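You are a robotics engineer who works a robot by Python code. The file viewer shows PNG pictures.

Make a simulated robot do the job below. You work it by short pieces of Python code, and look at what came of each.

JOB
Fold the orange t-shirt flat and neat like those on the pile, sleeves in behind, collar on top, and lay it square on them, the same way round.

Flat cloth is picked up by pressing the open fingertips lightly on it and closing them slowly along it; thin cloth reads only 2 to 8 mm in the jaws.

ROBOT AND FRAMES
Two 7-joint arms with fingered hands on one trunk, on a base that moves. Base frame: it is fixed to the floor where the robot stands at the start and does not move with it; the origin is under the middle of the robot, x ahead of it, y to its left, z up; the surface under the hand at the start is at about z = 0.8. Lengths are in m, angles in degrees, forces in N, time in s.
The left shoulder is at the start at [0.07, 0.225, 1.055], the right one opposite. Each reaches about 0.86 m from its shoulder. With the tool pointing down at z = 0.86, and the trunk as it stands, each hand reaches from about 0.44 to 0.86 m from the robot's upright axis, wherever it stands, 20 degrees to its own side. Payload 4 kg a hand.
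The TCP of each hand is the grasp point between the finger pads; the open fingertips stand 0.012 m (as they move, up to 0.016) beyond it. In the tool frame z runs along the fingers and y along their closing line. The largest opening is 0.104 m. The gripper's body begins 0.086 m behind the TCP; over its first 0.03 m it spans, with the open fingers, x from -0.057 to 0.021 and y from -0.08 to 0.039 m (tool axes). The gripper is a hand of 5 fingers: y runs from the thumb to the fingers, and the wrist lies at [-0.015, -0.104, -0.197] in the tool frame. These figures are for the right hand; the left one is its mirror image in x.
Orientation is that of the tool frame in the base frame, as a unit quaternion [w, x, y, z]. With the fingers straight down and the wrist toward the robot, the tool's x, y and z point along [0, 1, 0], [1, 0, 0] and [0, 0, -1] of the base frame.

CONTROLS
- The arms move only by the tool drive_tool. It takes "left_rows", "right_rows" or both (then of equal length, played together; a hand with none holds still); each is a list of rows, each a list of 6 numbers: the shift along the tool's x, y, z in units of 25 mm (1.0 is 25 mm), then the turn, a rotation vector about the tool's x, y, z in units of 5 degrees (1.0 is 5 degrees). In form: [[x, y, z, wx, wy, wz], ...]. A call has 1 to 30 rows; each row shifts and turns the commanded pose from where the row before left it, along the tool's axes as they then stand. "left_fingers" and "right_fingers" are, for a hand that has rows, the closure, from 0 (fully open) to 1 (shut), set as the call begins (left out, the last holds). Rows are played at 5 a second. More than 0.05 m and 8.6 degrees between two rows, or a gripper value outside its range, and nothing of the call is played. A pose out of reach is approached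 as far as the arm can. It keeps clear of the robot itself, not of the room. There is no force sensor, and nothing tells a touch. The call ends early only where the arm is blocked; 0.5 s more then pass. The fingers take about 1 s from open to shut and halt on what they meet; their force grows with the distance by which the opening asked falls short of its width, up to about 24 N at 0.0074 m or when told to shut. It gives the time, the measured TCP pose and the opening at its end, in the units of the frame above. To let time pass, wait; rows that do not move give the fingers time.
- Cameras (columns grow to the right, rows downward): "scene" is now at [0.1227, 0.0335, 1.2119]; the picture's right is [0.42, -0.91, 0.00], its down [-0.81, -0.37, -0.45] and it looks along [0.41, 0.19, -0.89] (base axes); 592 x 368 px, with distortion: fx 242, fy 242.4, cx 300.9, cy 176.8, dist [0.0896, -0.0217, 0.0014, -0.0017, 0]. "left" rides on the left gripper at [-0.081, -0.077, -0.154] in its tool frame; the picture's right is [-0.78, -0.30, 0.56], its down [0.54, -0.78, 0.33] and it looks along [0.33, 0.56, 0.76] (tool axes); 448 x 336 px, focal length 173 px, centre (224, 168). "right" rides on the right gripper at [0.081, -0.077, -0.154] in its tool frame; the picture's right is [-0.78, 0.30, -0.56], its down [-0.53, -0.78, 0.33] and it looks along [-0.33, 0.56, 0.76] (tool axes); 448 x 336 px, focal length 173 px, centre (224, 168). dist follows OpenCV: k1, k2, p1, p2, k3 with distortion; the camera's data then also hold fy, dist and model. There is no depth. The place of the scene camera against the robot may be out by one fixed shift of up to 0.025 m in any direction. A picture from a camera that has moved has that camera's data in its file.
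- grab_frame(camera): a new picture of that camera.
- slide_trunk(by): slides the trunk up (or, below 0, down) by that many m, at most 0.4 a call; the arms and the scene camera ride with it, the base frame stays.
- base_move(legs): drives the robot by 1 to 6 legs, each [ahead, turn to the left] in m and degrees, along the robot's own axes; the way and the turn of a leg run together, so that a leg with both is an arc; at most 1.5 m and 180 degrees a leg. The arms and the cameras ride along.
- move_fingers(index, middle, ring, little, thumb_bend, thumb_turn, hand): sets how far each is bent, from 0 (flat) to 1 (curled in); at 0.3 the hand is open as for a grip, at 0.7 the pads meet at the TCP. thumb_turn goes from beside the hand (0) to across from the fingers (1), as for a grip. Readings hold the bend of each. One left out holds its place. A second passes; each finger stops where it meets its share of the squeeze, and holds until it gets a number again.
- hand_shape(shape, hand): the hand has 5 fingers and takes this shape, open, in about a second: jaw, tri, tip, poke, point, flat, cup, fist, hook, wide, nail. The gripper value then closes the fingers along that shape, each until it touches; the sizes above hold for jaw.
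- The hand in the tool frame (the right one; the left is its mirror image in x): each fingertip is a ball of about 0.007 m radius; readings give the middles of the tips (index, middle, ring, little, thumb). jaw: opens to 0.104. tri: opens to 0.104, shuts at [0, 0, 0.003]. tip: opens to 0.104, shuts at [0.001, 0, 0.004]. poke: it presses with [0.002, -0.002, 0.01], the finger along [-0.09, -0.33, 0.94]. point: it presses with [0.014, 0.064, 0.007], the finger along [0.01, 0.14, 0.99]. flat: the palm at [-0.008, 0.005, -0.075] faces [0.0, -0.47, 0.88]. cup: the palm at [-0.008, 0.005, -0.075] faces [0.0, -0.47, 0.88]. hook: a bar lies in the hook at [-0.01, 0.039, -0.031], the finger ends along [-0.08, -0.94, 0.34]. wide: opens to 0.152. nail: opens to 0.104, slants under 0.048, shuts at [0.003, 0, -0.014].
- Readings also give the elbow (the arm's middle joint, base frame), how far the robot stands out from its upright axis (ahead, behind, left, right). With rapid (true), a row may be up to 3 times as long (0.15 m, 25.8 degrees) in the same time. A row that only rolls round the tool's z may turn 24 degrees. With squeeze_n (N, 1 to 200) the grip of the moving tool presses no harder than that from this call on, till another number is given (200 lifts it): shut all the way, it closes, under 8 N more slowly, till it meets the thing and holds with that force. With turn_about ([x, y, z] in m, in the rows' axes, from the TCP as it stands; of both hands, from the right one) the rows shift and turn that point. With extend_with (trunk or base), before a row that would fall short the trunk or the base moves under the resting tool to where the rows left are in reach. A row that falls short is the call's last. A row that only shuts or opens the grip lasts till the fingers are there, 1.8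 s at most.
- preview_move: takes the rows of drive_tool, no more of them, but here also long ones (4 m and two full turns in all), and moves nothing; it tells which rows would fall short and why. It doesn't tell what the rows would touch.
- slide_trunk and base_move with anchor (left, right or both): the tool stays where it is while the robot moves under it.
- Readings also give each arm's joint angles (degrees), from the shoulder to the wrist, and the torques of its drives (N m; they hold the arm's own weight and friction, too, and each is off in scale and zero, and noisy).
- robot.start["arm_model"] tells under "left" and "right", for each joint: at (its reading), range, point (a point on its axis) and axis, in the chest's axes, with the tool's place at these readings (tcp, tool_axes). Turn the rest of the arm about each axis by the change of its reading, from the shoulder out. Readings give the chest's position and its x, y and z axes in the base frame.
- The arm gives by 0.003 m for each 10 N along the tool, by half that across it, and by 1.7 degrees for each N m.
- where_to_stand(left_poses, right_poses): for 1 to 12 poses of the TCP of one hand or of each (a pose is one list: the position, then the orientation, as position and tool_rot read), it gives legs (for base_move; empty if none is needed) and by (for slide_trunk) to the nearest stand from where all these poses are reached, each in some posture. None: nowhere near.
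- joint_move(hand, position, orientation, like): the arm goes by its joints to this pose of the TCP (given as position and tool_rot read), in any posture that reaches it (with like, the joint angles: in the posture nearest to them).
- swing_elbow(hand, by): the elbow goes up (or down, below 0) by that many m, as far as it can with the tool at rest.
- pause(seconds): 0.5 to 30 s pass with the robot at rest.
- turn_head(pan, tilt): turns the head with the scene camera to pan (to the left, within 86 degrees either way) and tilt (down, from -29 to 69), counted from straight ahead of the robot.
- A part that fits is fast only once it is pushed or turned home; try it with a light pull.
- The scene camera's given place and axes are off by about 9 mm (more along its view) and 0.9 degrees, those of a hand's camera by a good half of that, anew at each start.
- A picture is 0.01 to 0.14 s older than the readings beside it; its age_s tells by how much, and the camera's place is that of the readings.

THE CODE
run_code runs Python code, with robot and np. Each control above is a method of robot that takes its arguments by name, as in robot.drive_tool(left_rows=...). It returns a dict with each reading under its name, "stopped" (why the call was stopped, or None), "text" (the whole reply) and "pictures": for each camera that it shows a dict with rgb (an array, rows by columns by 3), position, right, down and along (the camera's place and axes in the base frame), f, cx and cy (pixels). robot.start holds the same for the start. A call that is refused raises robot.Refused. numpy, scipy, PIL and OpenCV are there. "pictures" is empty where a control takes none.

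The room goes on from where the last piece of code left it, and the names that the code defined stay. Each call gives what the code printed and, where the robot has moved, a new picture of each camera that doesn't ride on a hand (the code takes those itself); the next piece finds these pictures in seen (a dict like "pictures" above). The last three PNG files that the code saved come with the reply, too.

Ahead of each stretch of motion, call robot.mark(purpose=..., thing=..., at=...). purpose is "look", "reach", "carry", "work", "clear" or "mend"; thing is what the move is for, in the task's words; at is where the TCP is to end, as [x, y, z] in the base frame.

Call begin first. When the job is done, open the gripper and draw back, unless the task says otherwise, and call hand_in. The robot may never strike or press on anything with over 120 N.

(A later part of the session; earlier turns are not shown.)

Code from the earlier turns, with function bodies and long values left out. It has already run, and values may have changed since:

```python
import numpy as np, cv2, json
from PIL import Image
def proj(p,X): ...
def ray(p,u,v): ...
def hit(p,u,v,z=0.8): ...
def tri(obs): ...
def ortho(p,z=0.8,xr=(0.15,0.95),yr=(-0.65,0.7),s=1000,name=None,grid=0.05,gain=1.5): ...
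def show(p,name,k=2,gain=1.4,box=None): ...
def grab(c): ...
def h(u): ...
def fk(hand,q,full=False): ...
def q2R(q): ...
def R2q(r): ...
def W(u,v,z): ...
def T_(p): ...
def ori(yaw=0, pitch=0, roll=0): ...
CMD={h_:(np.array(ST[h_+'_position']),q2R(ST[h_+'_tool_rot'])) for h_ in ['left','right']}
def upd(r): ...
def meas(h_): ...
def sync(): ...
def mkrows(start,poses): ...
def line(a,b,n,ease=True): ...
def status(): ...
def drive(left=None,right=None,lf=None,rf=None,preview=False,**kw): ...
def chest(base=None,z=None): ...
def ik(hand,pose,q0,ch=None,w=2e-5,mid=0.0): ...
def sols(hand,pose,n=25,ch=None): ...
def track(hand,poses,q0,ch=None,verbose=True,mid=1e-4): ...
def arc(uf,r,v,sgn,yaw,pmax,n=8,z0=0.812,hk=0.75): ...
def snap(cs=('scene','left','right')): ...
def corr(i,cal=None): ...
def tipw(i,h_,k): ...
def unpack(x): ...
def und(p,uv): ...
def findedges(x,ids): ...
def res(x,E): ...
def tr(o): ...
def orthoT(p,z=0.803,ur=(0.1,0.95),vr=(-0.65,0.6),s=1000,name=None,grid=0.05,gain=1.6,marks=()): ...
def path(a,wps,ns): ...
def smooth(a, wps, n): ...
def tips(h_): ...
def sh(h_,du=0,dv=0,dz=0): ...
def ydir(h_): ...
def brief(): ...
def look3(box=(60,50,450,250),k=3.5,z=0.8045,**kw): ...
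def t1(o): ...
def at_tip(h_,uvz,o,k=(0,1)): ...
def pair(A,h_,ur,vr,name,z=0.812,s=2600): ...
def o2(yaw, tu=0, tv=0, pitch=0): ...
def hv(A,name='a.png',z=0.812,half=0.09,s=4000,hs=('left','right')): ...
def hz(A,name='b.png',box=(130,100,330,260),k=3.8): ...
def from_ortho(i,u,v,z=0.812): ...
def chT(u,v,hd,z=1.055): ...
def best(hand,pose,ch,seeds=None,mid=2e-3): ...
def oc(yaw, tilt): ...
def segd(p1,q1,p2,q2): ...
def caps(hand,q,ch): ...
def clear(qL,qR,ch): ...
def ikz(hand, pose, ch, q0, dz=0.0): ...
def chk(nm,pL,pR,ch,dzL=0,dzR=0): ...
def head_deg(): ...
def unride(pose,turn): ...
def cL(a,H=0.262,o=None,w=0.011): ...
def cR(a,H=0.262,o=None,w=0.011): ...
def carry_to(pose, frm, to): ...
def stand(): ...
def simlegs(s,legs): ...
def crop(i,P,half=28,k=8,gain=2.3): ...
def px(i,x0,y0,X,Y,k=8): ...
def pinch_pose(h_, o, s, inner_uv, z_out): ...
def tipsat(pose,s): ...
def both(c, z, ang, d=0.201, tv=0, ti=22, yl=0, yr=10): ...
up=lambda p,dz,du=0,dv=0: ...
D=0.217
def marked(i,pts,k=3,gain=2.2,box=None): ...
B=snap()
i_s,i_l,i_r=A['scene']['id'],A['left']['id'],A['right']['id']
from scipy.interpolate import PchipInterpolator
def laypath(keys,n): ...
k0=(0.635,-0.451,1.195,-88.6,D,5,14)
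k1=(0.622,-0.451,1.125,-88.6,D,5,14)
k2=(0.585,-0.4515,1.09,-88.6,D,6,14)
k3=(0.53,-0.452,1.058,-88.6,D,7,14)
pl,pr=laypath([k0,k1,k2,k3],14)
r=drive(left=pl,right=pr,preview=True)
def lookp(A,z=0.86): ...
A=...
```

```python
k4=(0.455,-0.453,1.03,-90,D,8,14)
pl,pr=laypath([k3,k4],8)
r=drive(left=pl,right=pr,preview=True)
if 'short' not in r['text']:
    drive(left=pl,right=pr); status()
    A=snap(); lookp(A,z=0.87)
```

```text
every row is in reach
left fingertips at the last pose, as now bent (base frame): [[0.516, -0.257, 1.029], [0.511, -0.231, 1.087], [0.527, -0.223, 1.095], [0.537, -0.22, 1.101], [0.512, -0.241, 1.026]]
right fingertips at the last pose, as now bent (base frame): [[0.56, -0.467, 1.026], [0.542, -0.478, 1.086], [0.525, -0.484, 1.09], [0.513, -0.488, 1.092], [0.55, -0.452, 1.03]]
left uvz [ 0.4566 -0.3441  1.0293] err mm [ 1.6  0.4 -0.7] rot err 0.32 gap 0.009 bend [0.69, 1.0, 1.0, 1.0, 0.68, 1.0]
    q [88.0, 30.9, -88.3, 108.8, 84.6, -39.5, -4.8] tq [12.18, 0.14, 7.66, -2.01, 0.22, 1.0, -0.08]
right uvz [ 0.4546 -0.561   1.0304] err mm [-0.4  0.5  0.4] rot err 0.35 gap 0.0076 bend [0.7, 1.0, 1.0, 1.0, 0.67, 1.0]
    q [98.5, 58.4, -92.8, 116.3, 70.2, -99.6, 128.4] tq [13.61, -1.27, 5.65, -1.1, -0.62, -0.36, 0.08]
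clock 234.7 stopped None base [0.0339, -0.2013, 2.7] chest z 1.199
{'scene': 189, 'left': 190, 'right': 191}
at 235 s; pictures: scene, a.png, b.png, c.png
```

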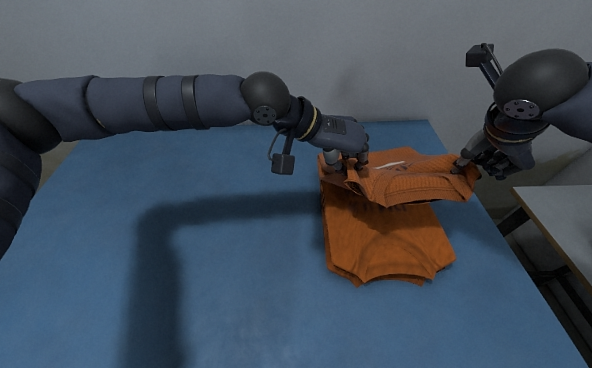

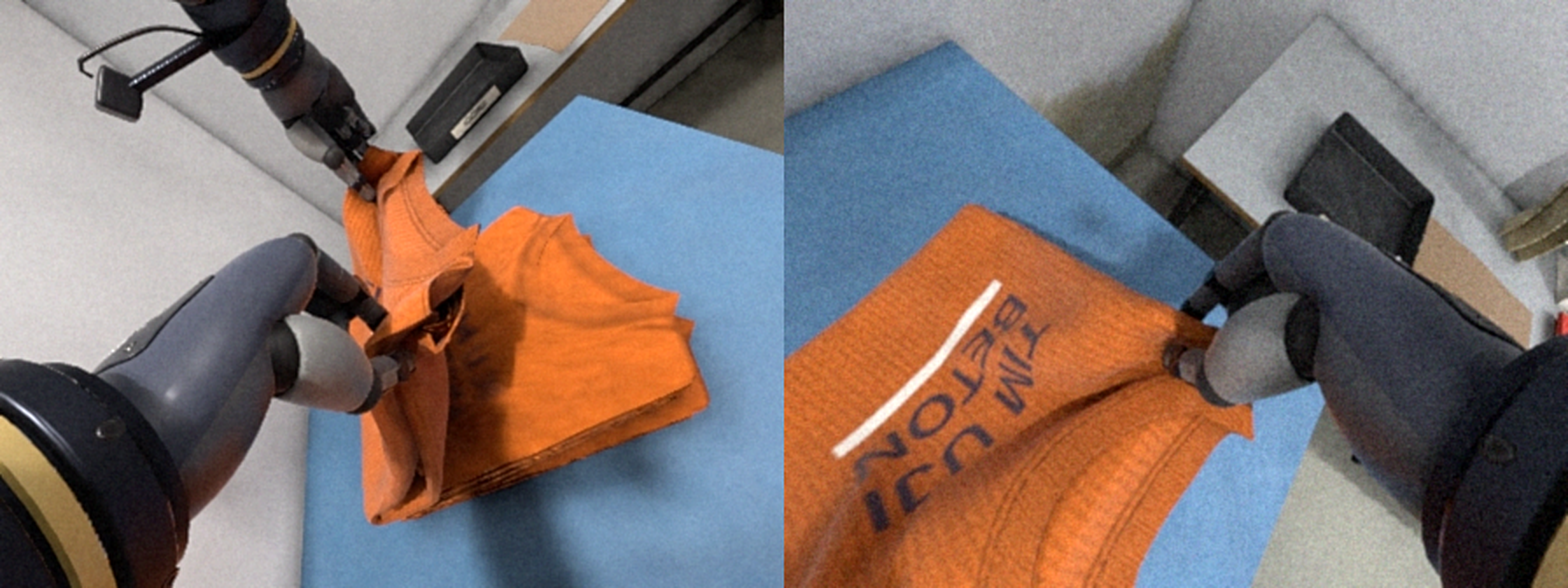

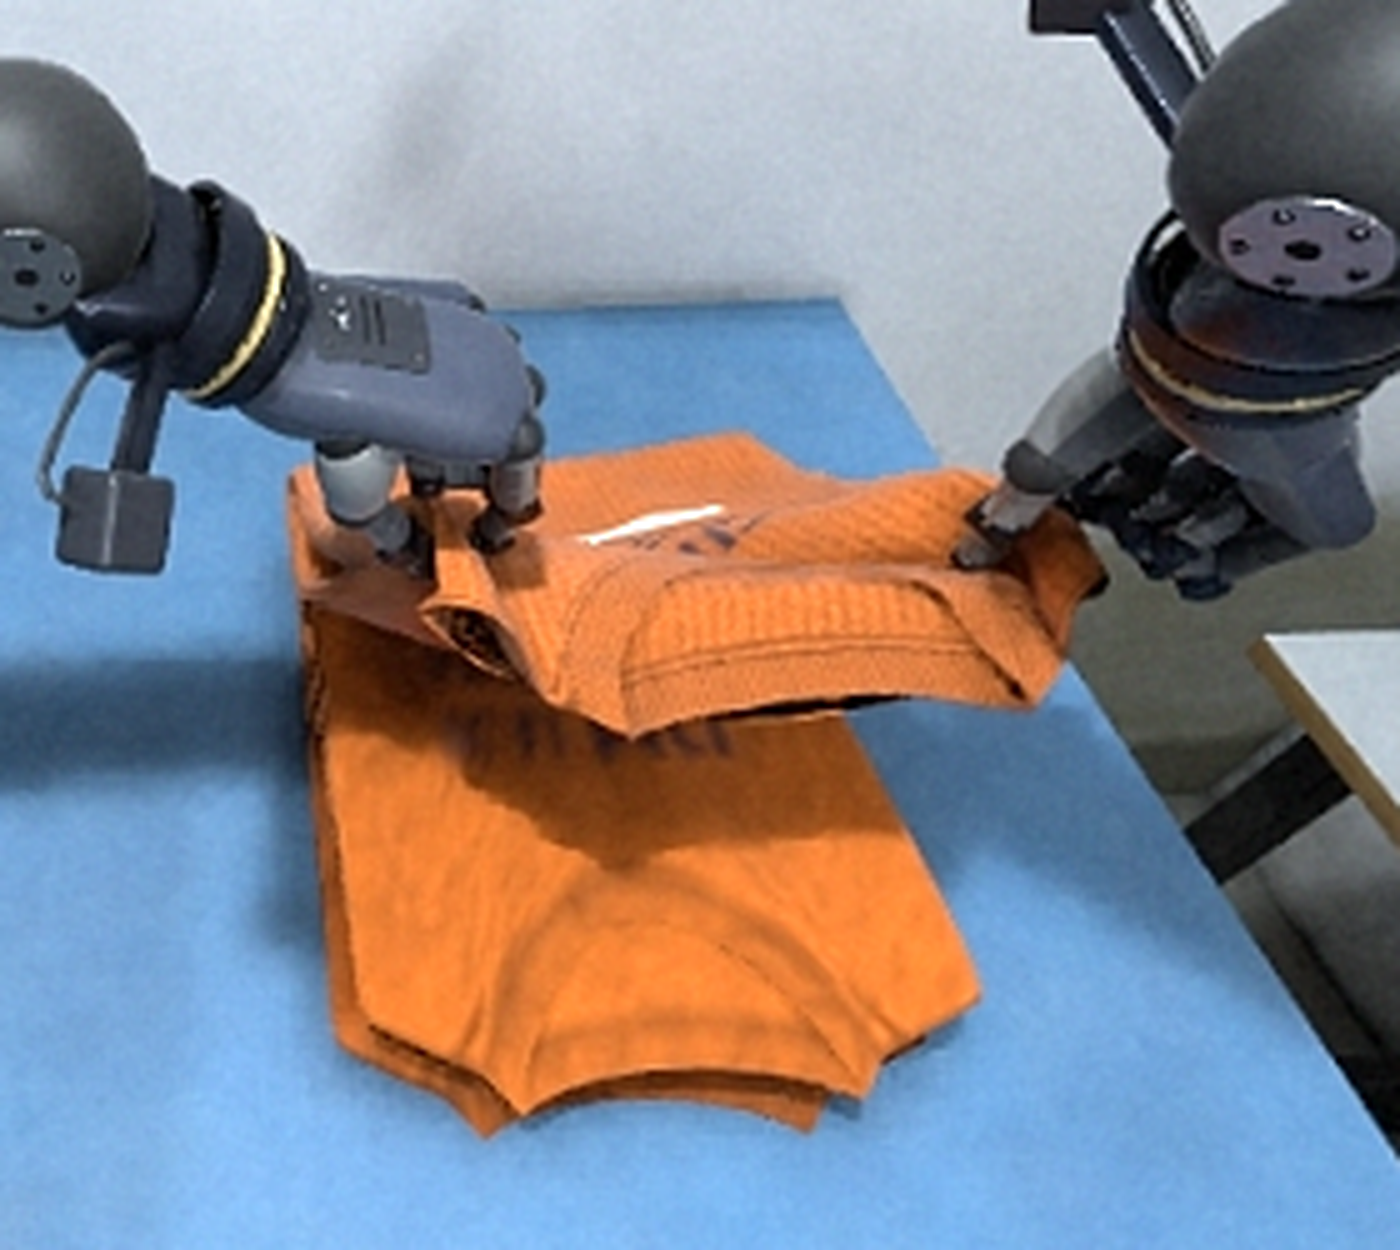

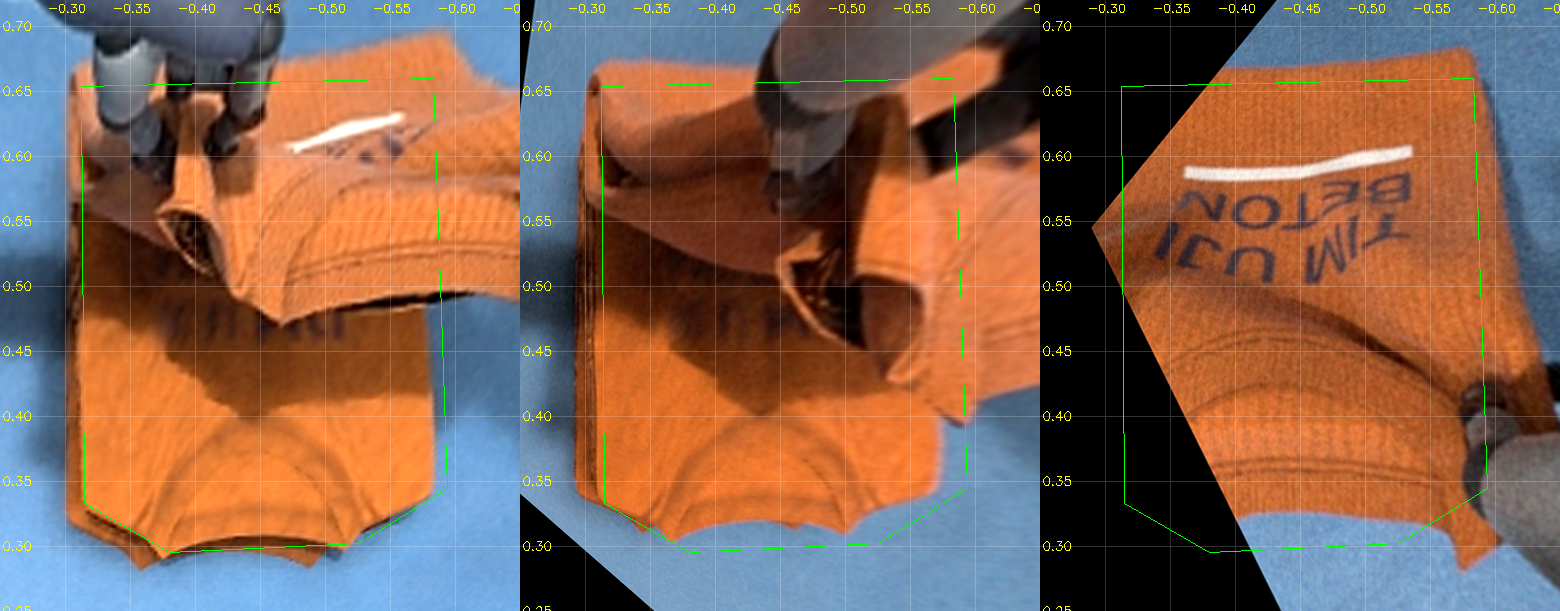

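```python
k5=(0.408,-0.454,0.98,-89.6,D,2,15); k6=(0.382,-0.4545,0.925,-89.3,D,-6,16)
pl,pr=laypath([k4,k5,k6],11)
r=drive(left=pl,right=pr,preview=True)
if 'short' not in r['text']:
    drive(left=pl,right=pr); status()
    A=snap(); lookp(A,z=0.872)
```

```text
every row is in reach
left fingertips at the last pose, as now bent (base frame): [[0.443, -0.273, 0.924], [0.452, -0.242, 0.979], [0.469, -0.234, 0.984], [0.48, -0.23, 0.986], [0.438, -0.257, 0.921]]
right fingertips at the last pose, as now bent (base frame): [[0.488, -0.482, 0.92], [0.487, -0.492, 0.983], [0.471, -0.499, 0.991], [0.46, -0.503, 0.996], [0.48, -0.468, 0.926]]
left uvz [ 0.3822 -0.3456  0.9243] err mm [ 1.5  0.4 -0.7] rot err 0.39 gap 0.009 bend [0.69, 1.0, 1.0, 1.0, 0.68, 1.0]
    q [74.1, 31.3, -93.2, 112.6, 75.8, -31.8, 3.9] tq [10.79, -0.28, 6.93, -0.02, 0.18, 0.93, 0.05]
right uvz [ 0.3825 -0.5623  0.9251] err mm [-0.8  0.7  0.1] rot err 0.33 gap 0.0074 bend [0.7, 1.0, 1.0, 1.0, 0.67, 1.0]
    q [89.1, 61.7, -99.4, 119.6, 70.8, -96.4, 128.5] tq [13.13, 1.41, 5.42, 0.21, -0.32, -0.37, 0.04]
clock 237.7 stopped None base [0.0339, -0.2013, 2.7] chest z 1.199
{'scene': 192, 'left': 193, 'right': 194}
at 238 s; pictures: scene, a.png, b.png, c.png
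```

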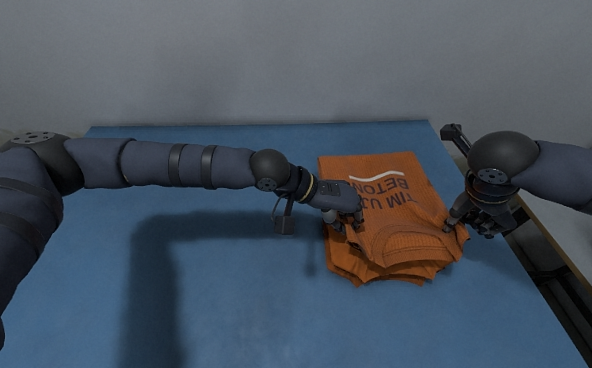

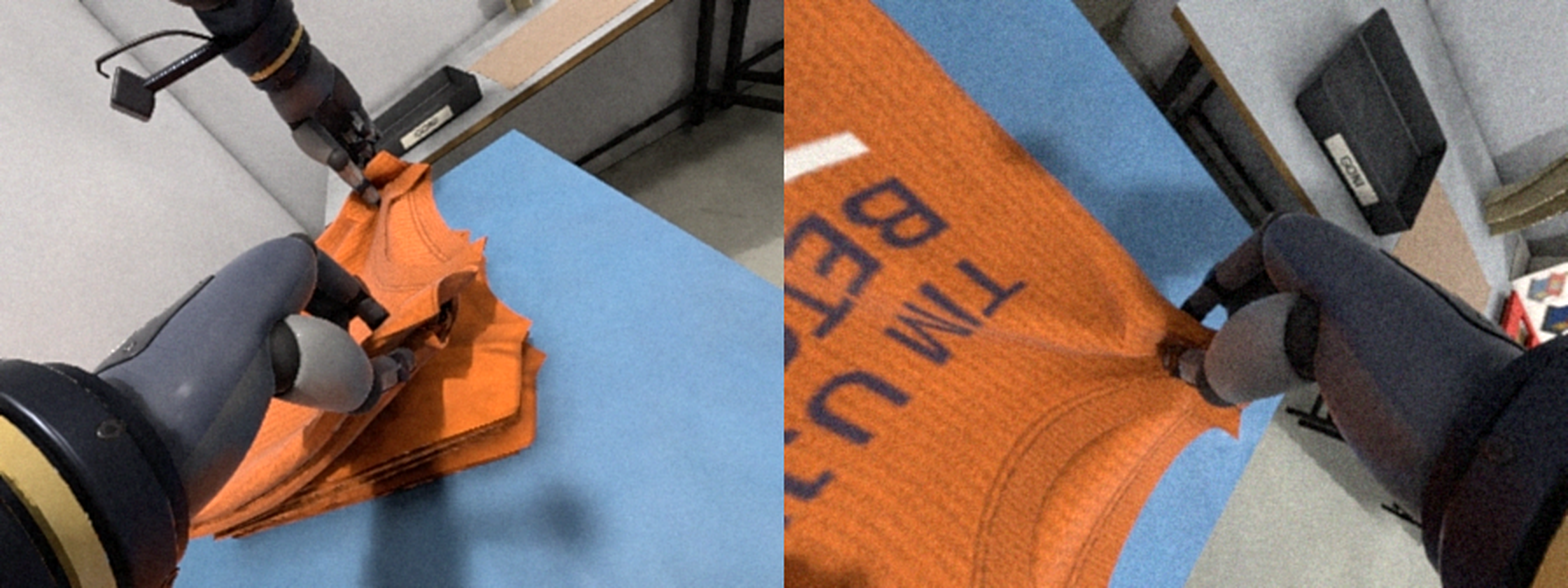

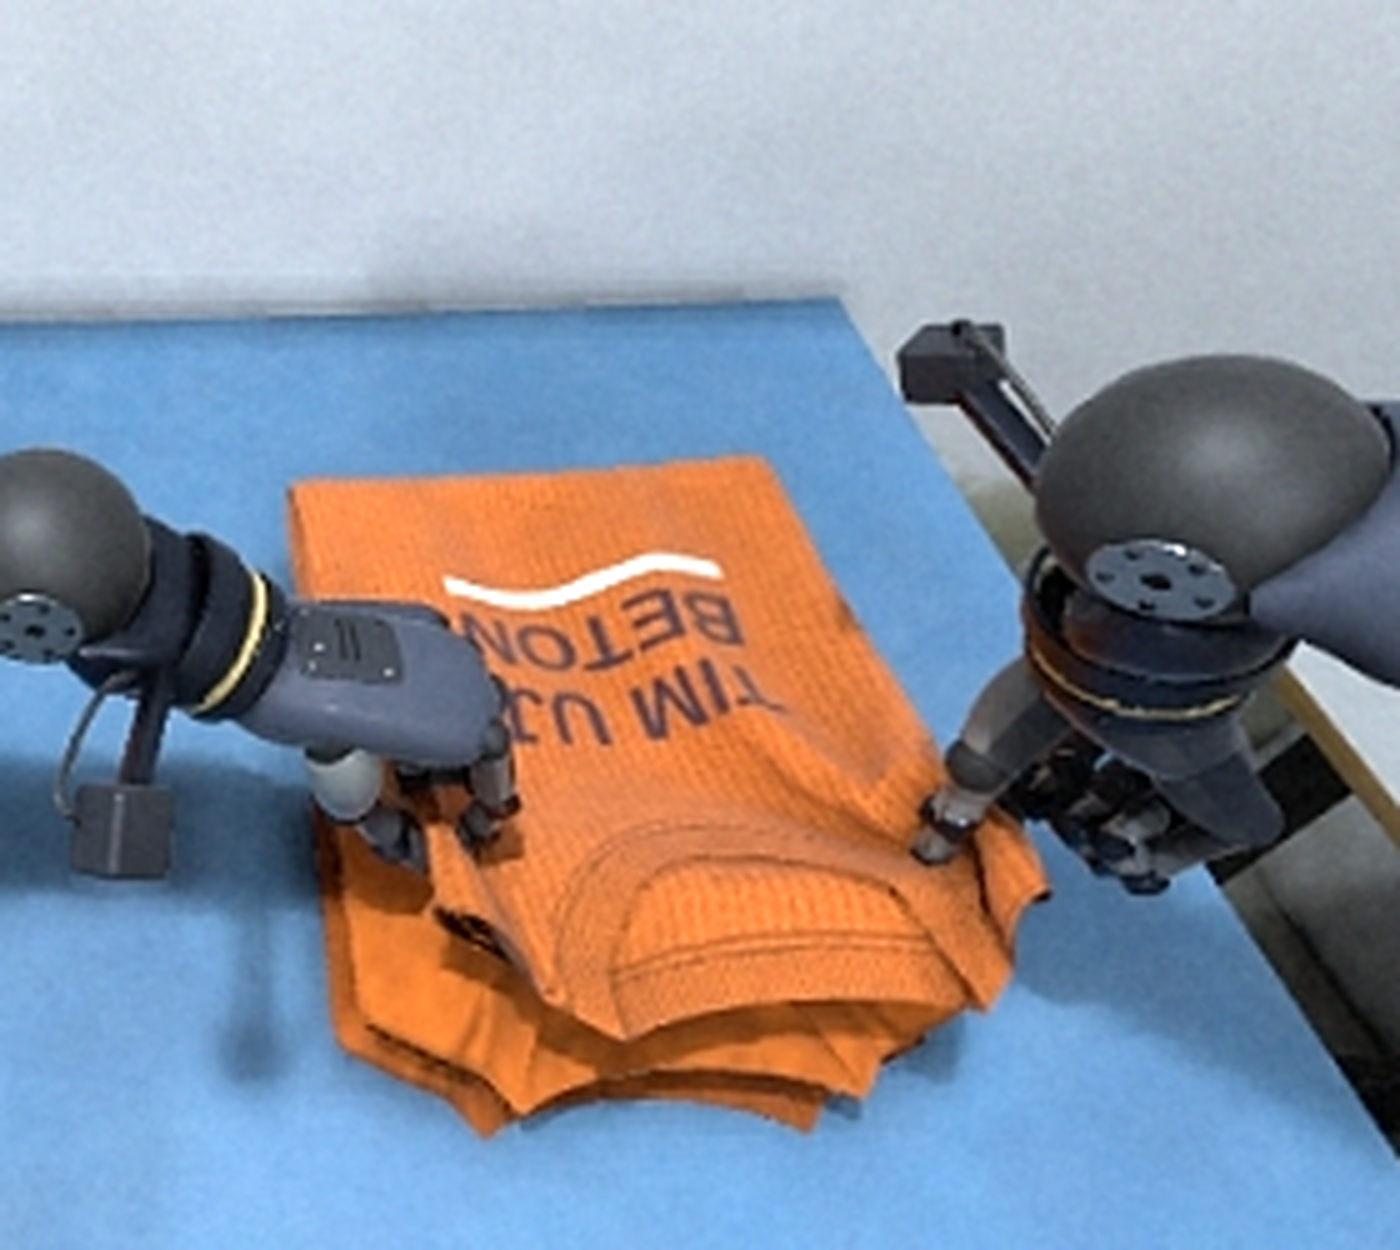

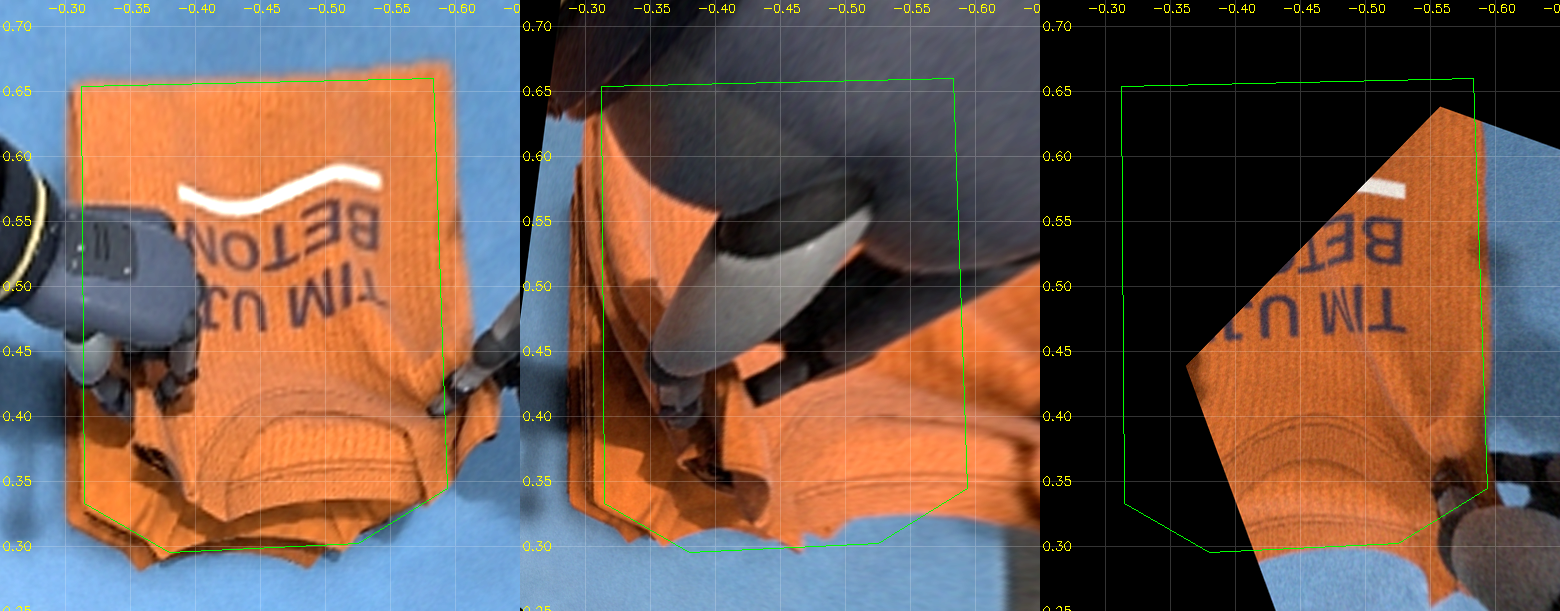

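```python
k7=(0.3765,-0.453,0.888,-89.5,D,-6,16)
pl,pr=laypath([k6,k7],5)
r=drive(left=pl,right=pr,preview=True)
if 'short' not in r['text']:
    drive(left=pl,right=pr); status()
    A=snap(); lookp(A,z=0.872)
```

```text
every row is in reach
left fingertips at the last pose, as now bent (base frame): [[0.438, -0.273, 0.888], [0.446, -0.242, 0.942], [0.464, -0.234, 0.947], [0.475, -0.23, 0.949], [0.433, -0.257, 0.884]]
right fingertips at the last pose, as now bent (base frame): [[0.483, -0.481, 0.883], [0.481, -0.492, 0.945], [0.465, -0.498, 0.954], [0.454, -0.502, 0.959], [0.474, -0.467, 0.889]]
left uvz [ 0.3769 -0.344   0.8881] err mm [1.3 0.5 0.1] rot err 0.36 gap 0.009 bend [0.69, 1.0, 1.0, 1.0, 0.68, 1.0]
    q [70.7, 30.9, -96.1, 110.5, 72.8, -28.4, 2.9] tq [10.8, -0.58, 6.44, -0.06, 0.15, 1.06, -0.07]
right uvz [ 0.3771 -0.5605  0.8892] err mm [-0.4  1.   1.2] rot err 0.08 gap 0.0074 bend [0.7, 1.0, 1.0, 1.0, 0.67, 1.0]
    q [86.1, 61.1, -103.1, 119.4, 66.5, -91.9, 130.9] tq [11.89, 0.44, 4.47, -0.04, -0.25, -0.31, 0.03]
clock 239.8 stopped None base [0.0339, -0.2013, 2.7] chest z 1.2004
{'scene': 195, 'left': 196, 'right': 197}
at 240 s; pictures: scene, a.png, b.png, c.png
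```

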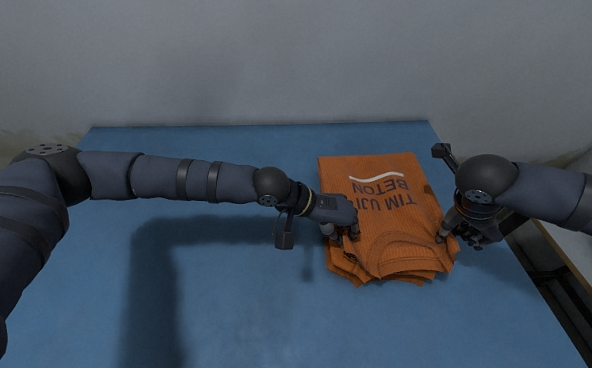

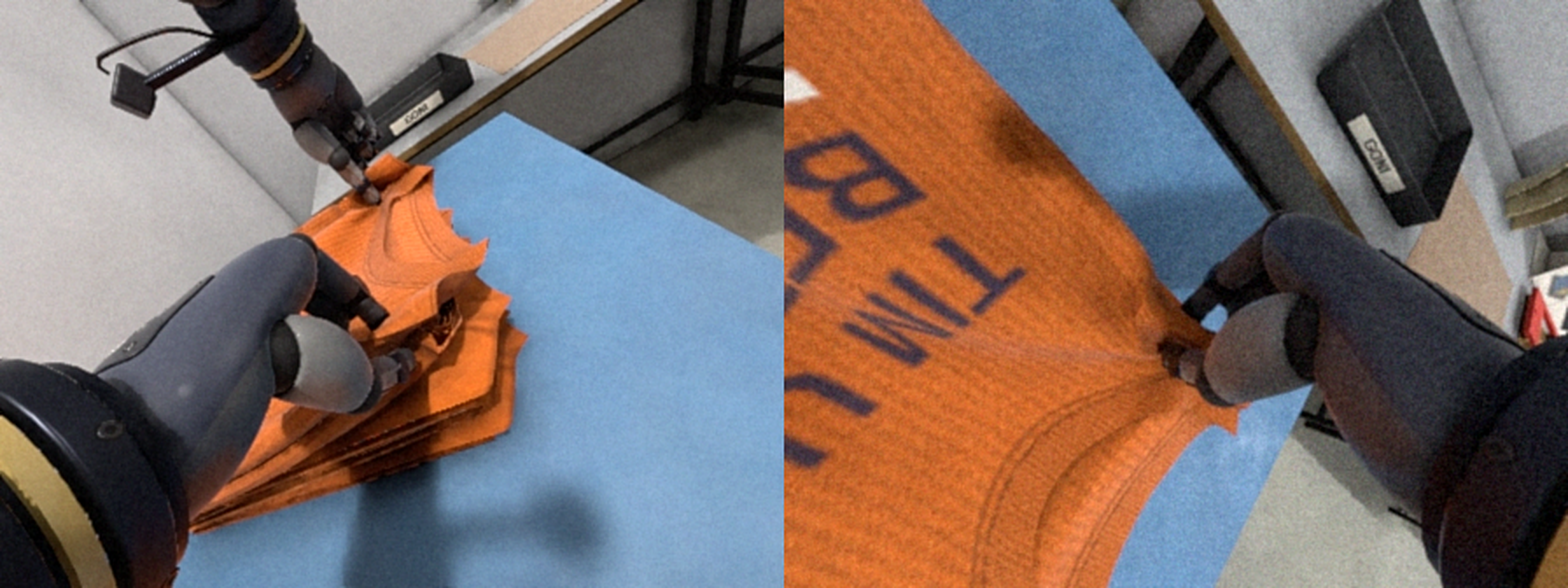

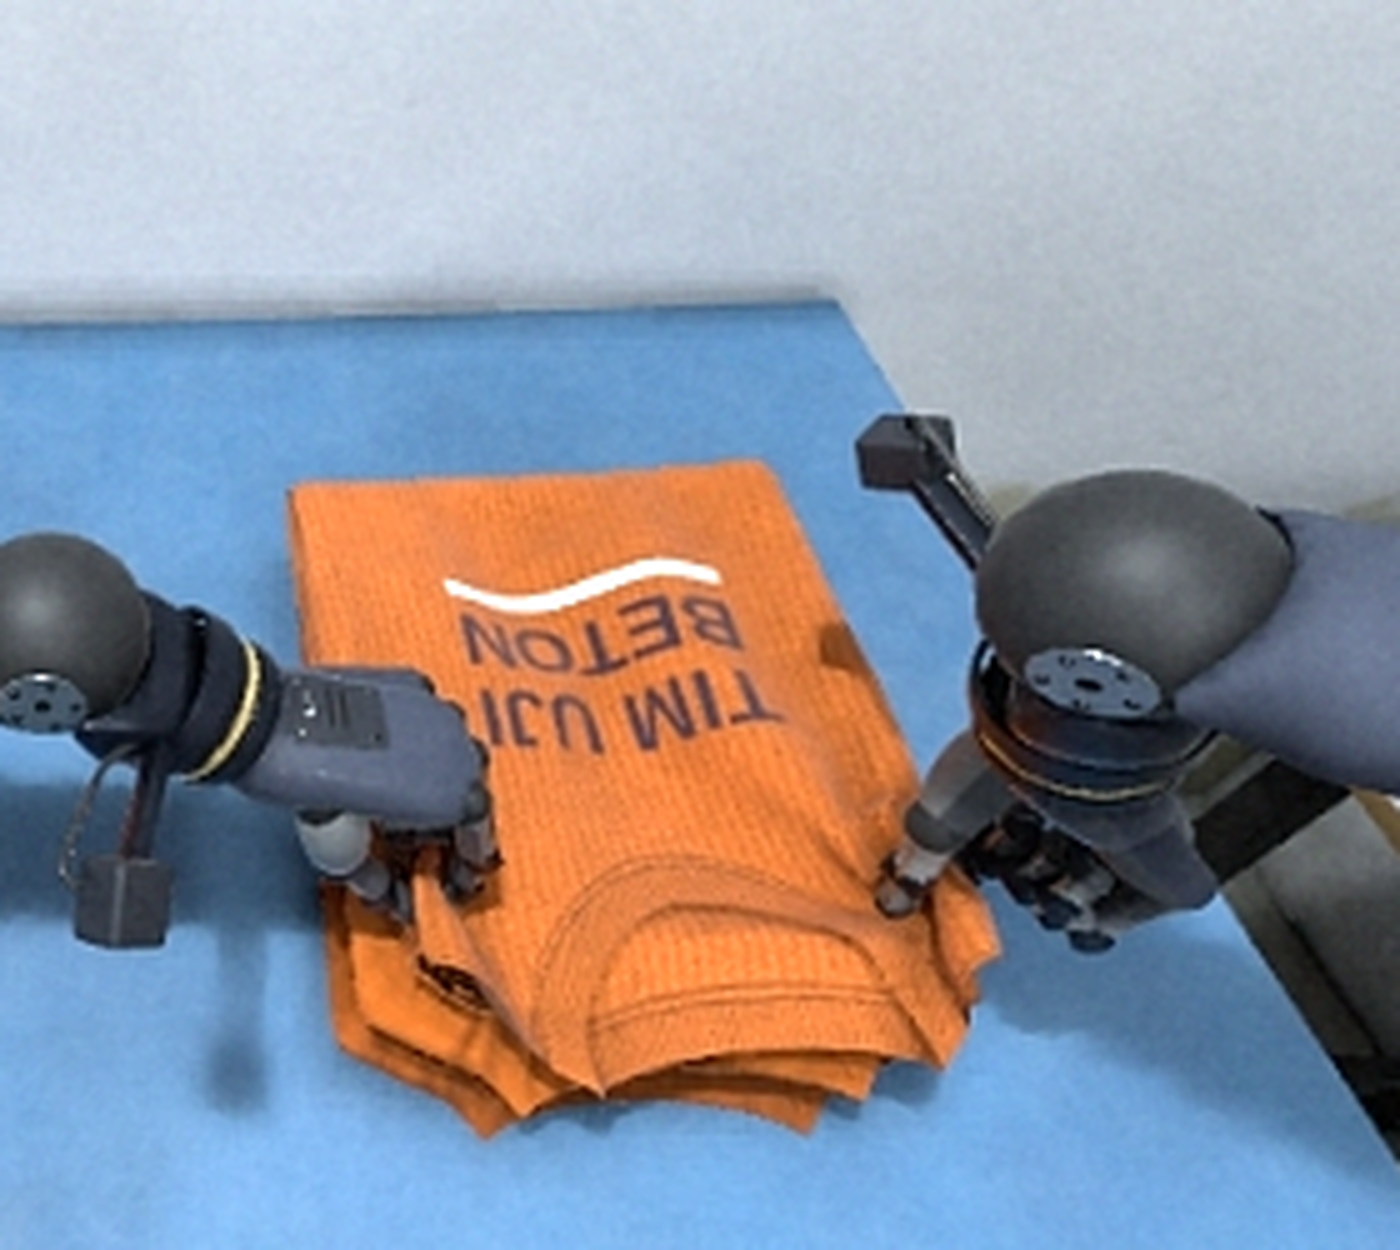

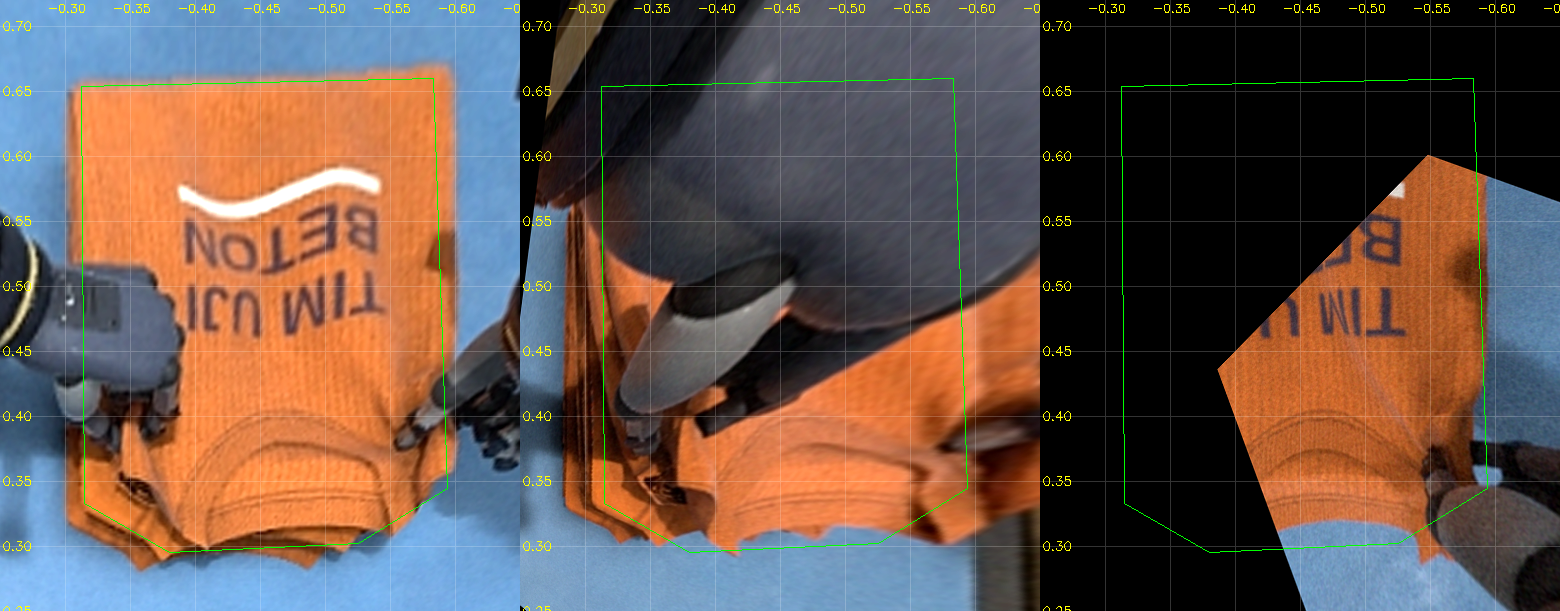

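```python
l1=up(CMD['left'],0.002,0,0.024); r1=up(CMD['right'],0.002,0,-0.024)
l2=up(CMD['left'],0.025,0,0.040); r2=up(CMD['right'],0.025,0,-0.040)
l3=up(CMD['left'],0.095,0.0,0.055); r3=up(CMD['right'],0.095,0.0,-0.055)
pl=line(CMD['left'],l1,4,ease=False)+smooth(l1,[l2,l3],7); pr=line(CMD['right'],r1,4,ease=False)+smooth(r1,[r2,r3],7)
r=drive(left=pl,right=pr,preview=True)
if 'short' not in r['text']:
    robot.mark(purpose='clear',thing='folded orange t-shirt on the pile',at=l3[0].tolist())
    drive(left=pl,right=pr,lf=0.4,rf=0.4); status()
    A=snap(); lookp(A,z=0.872)
```

```text
every row is in reach
left fingertips at the last pose, as now bent (base frame): [[0.427, -0.219, 0.982], [0.436, -0.188, 1.037], [0.453, -0.18, 1.041], [0.464, -0.176, 1.044], [0.422, -0.203, 0.979]]
right fingertips at the last pose, as now bent (base frame): [[0.493, -0.535, 0.978], [0.491, -0.546, 1.04], [0.476, -0.552, 1.049], [0.465, -0.556, 1.054], [0.484, -0.521, 0.984]]
left uvz [ 0.3769 -0.289   0.9827] err mm [ 1.3  0.6 -0.3] rot err 0.36 gap 0.0657 bend [0.45, 0.93, 0.95, 0.96, 0.44, 1.0]
    q [81.1, 42.4, -91.2, 121.8, 88.2, -34.6, -1.6] tq [10.83, 0.89, 6.89, -1.11, 0.33, 1.05, -0.07]
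right uvz [ 0.3768 -0.6158  0.9833] err mm [-0.6  0.7  0.3] rot err 0.06 gap 0.0653 bend [0.46, 0.93, 0.95, 0.96, 0.44, 1.0]
    q [96.8, 69.8, -97.4, 118.4, 75.1, -100.0, 117.0] tq [11.34, -1.05, 5.34, -0.87, -0.32, -0.28, 0.03]
clock 242.7 stopped None base [0.0339, -0.2013, 2.7] chest z 1.1998
{'scene': 198, 'left': 199, 'right': 200}
at 243 s; pictures: scene, a.png, b.png, c.png
```

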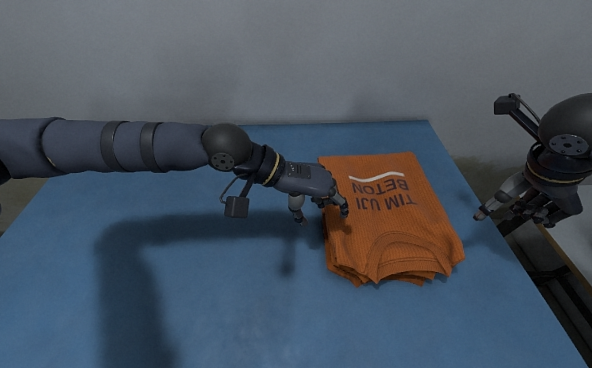

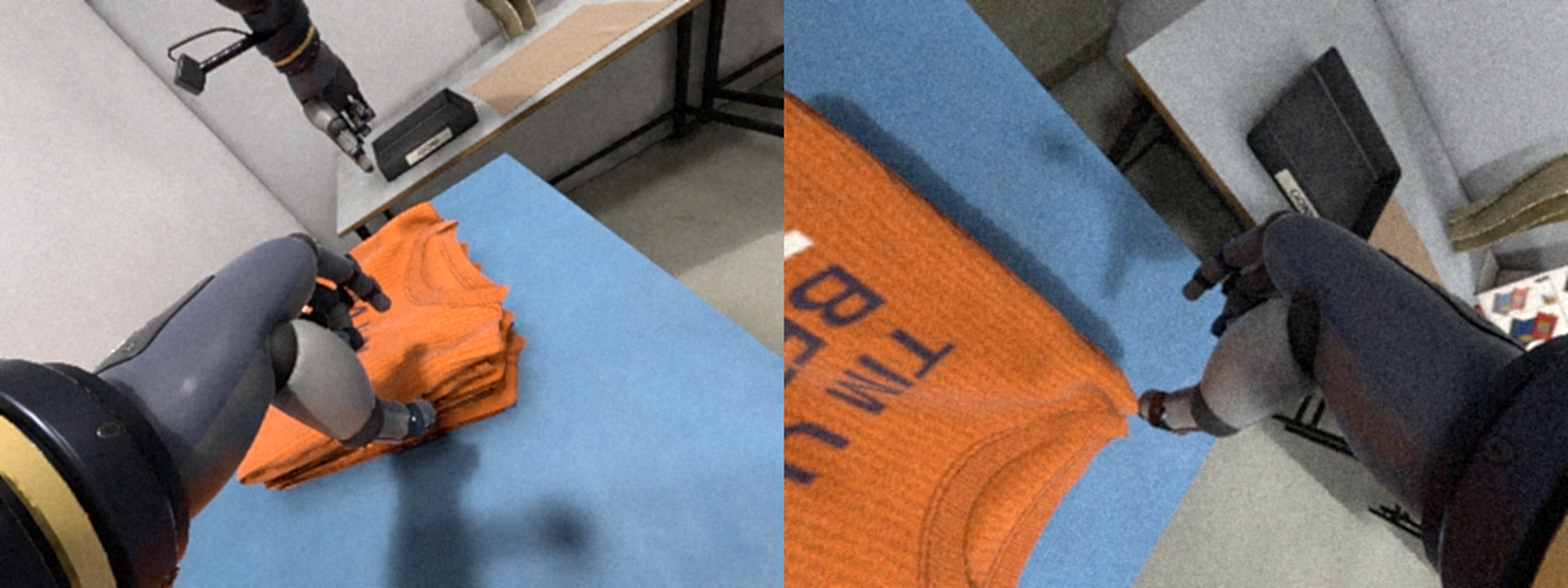

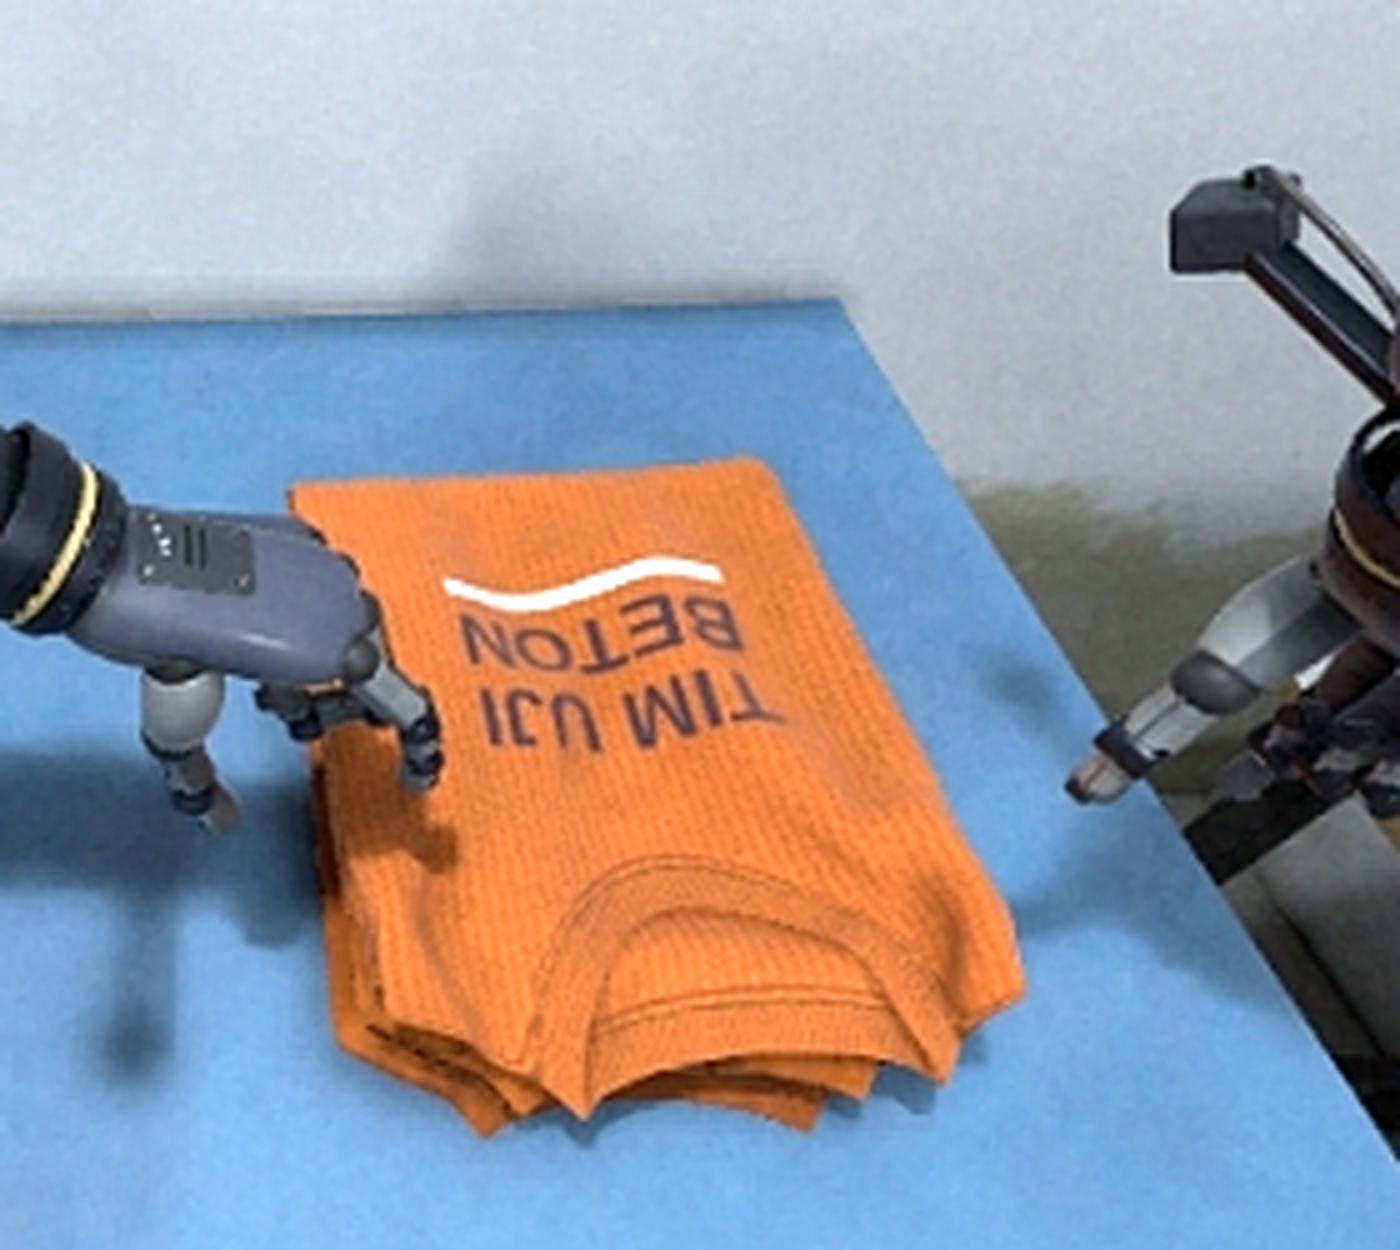

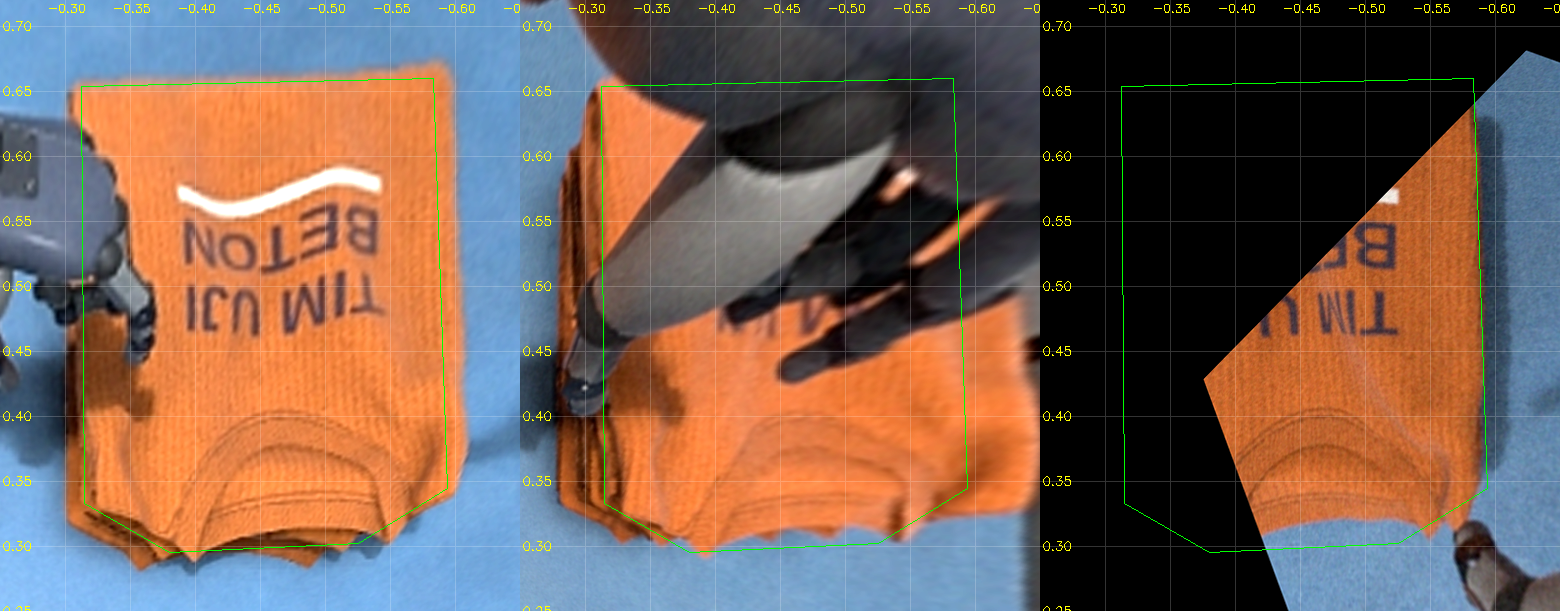

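```python
i_s,i_l,i_r=198,199,200
r1_=np.hstack([crop(i,W(0.34,-0.58,0.89),half=30,gain=2.0) for i in (198,199,200)])
r2_=np.hstack([crop(i,W(0.34,-0.34,0.875),half=30,gain=2.0) for i in (198,199)]+[crop(199,W(0.6,-0.32,0.86),half=30,gain=2.0)])
Image.fromarray(np.vstack([r1_,r2_])).save('a.png')
show(A['left'],'b.png',k=7,gain=2.0,box=(125,100,315,290))
```

```text
at 243 s; pictures: a.png, b.png
```

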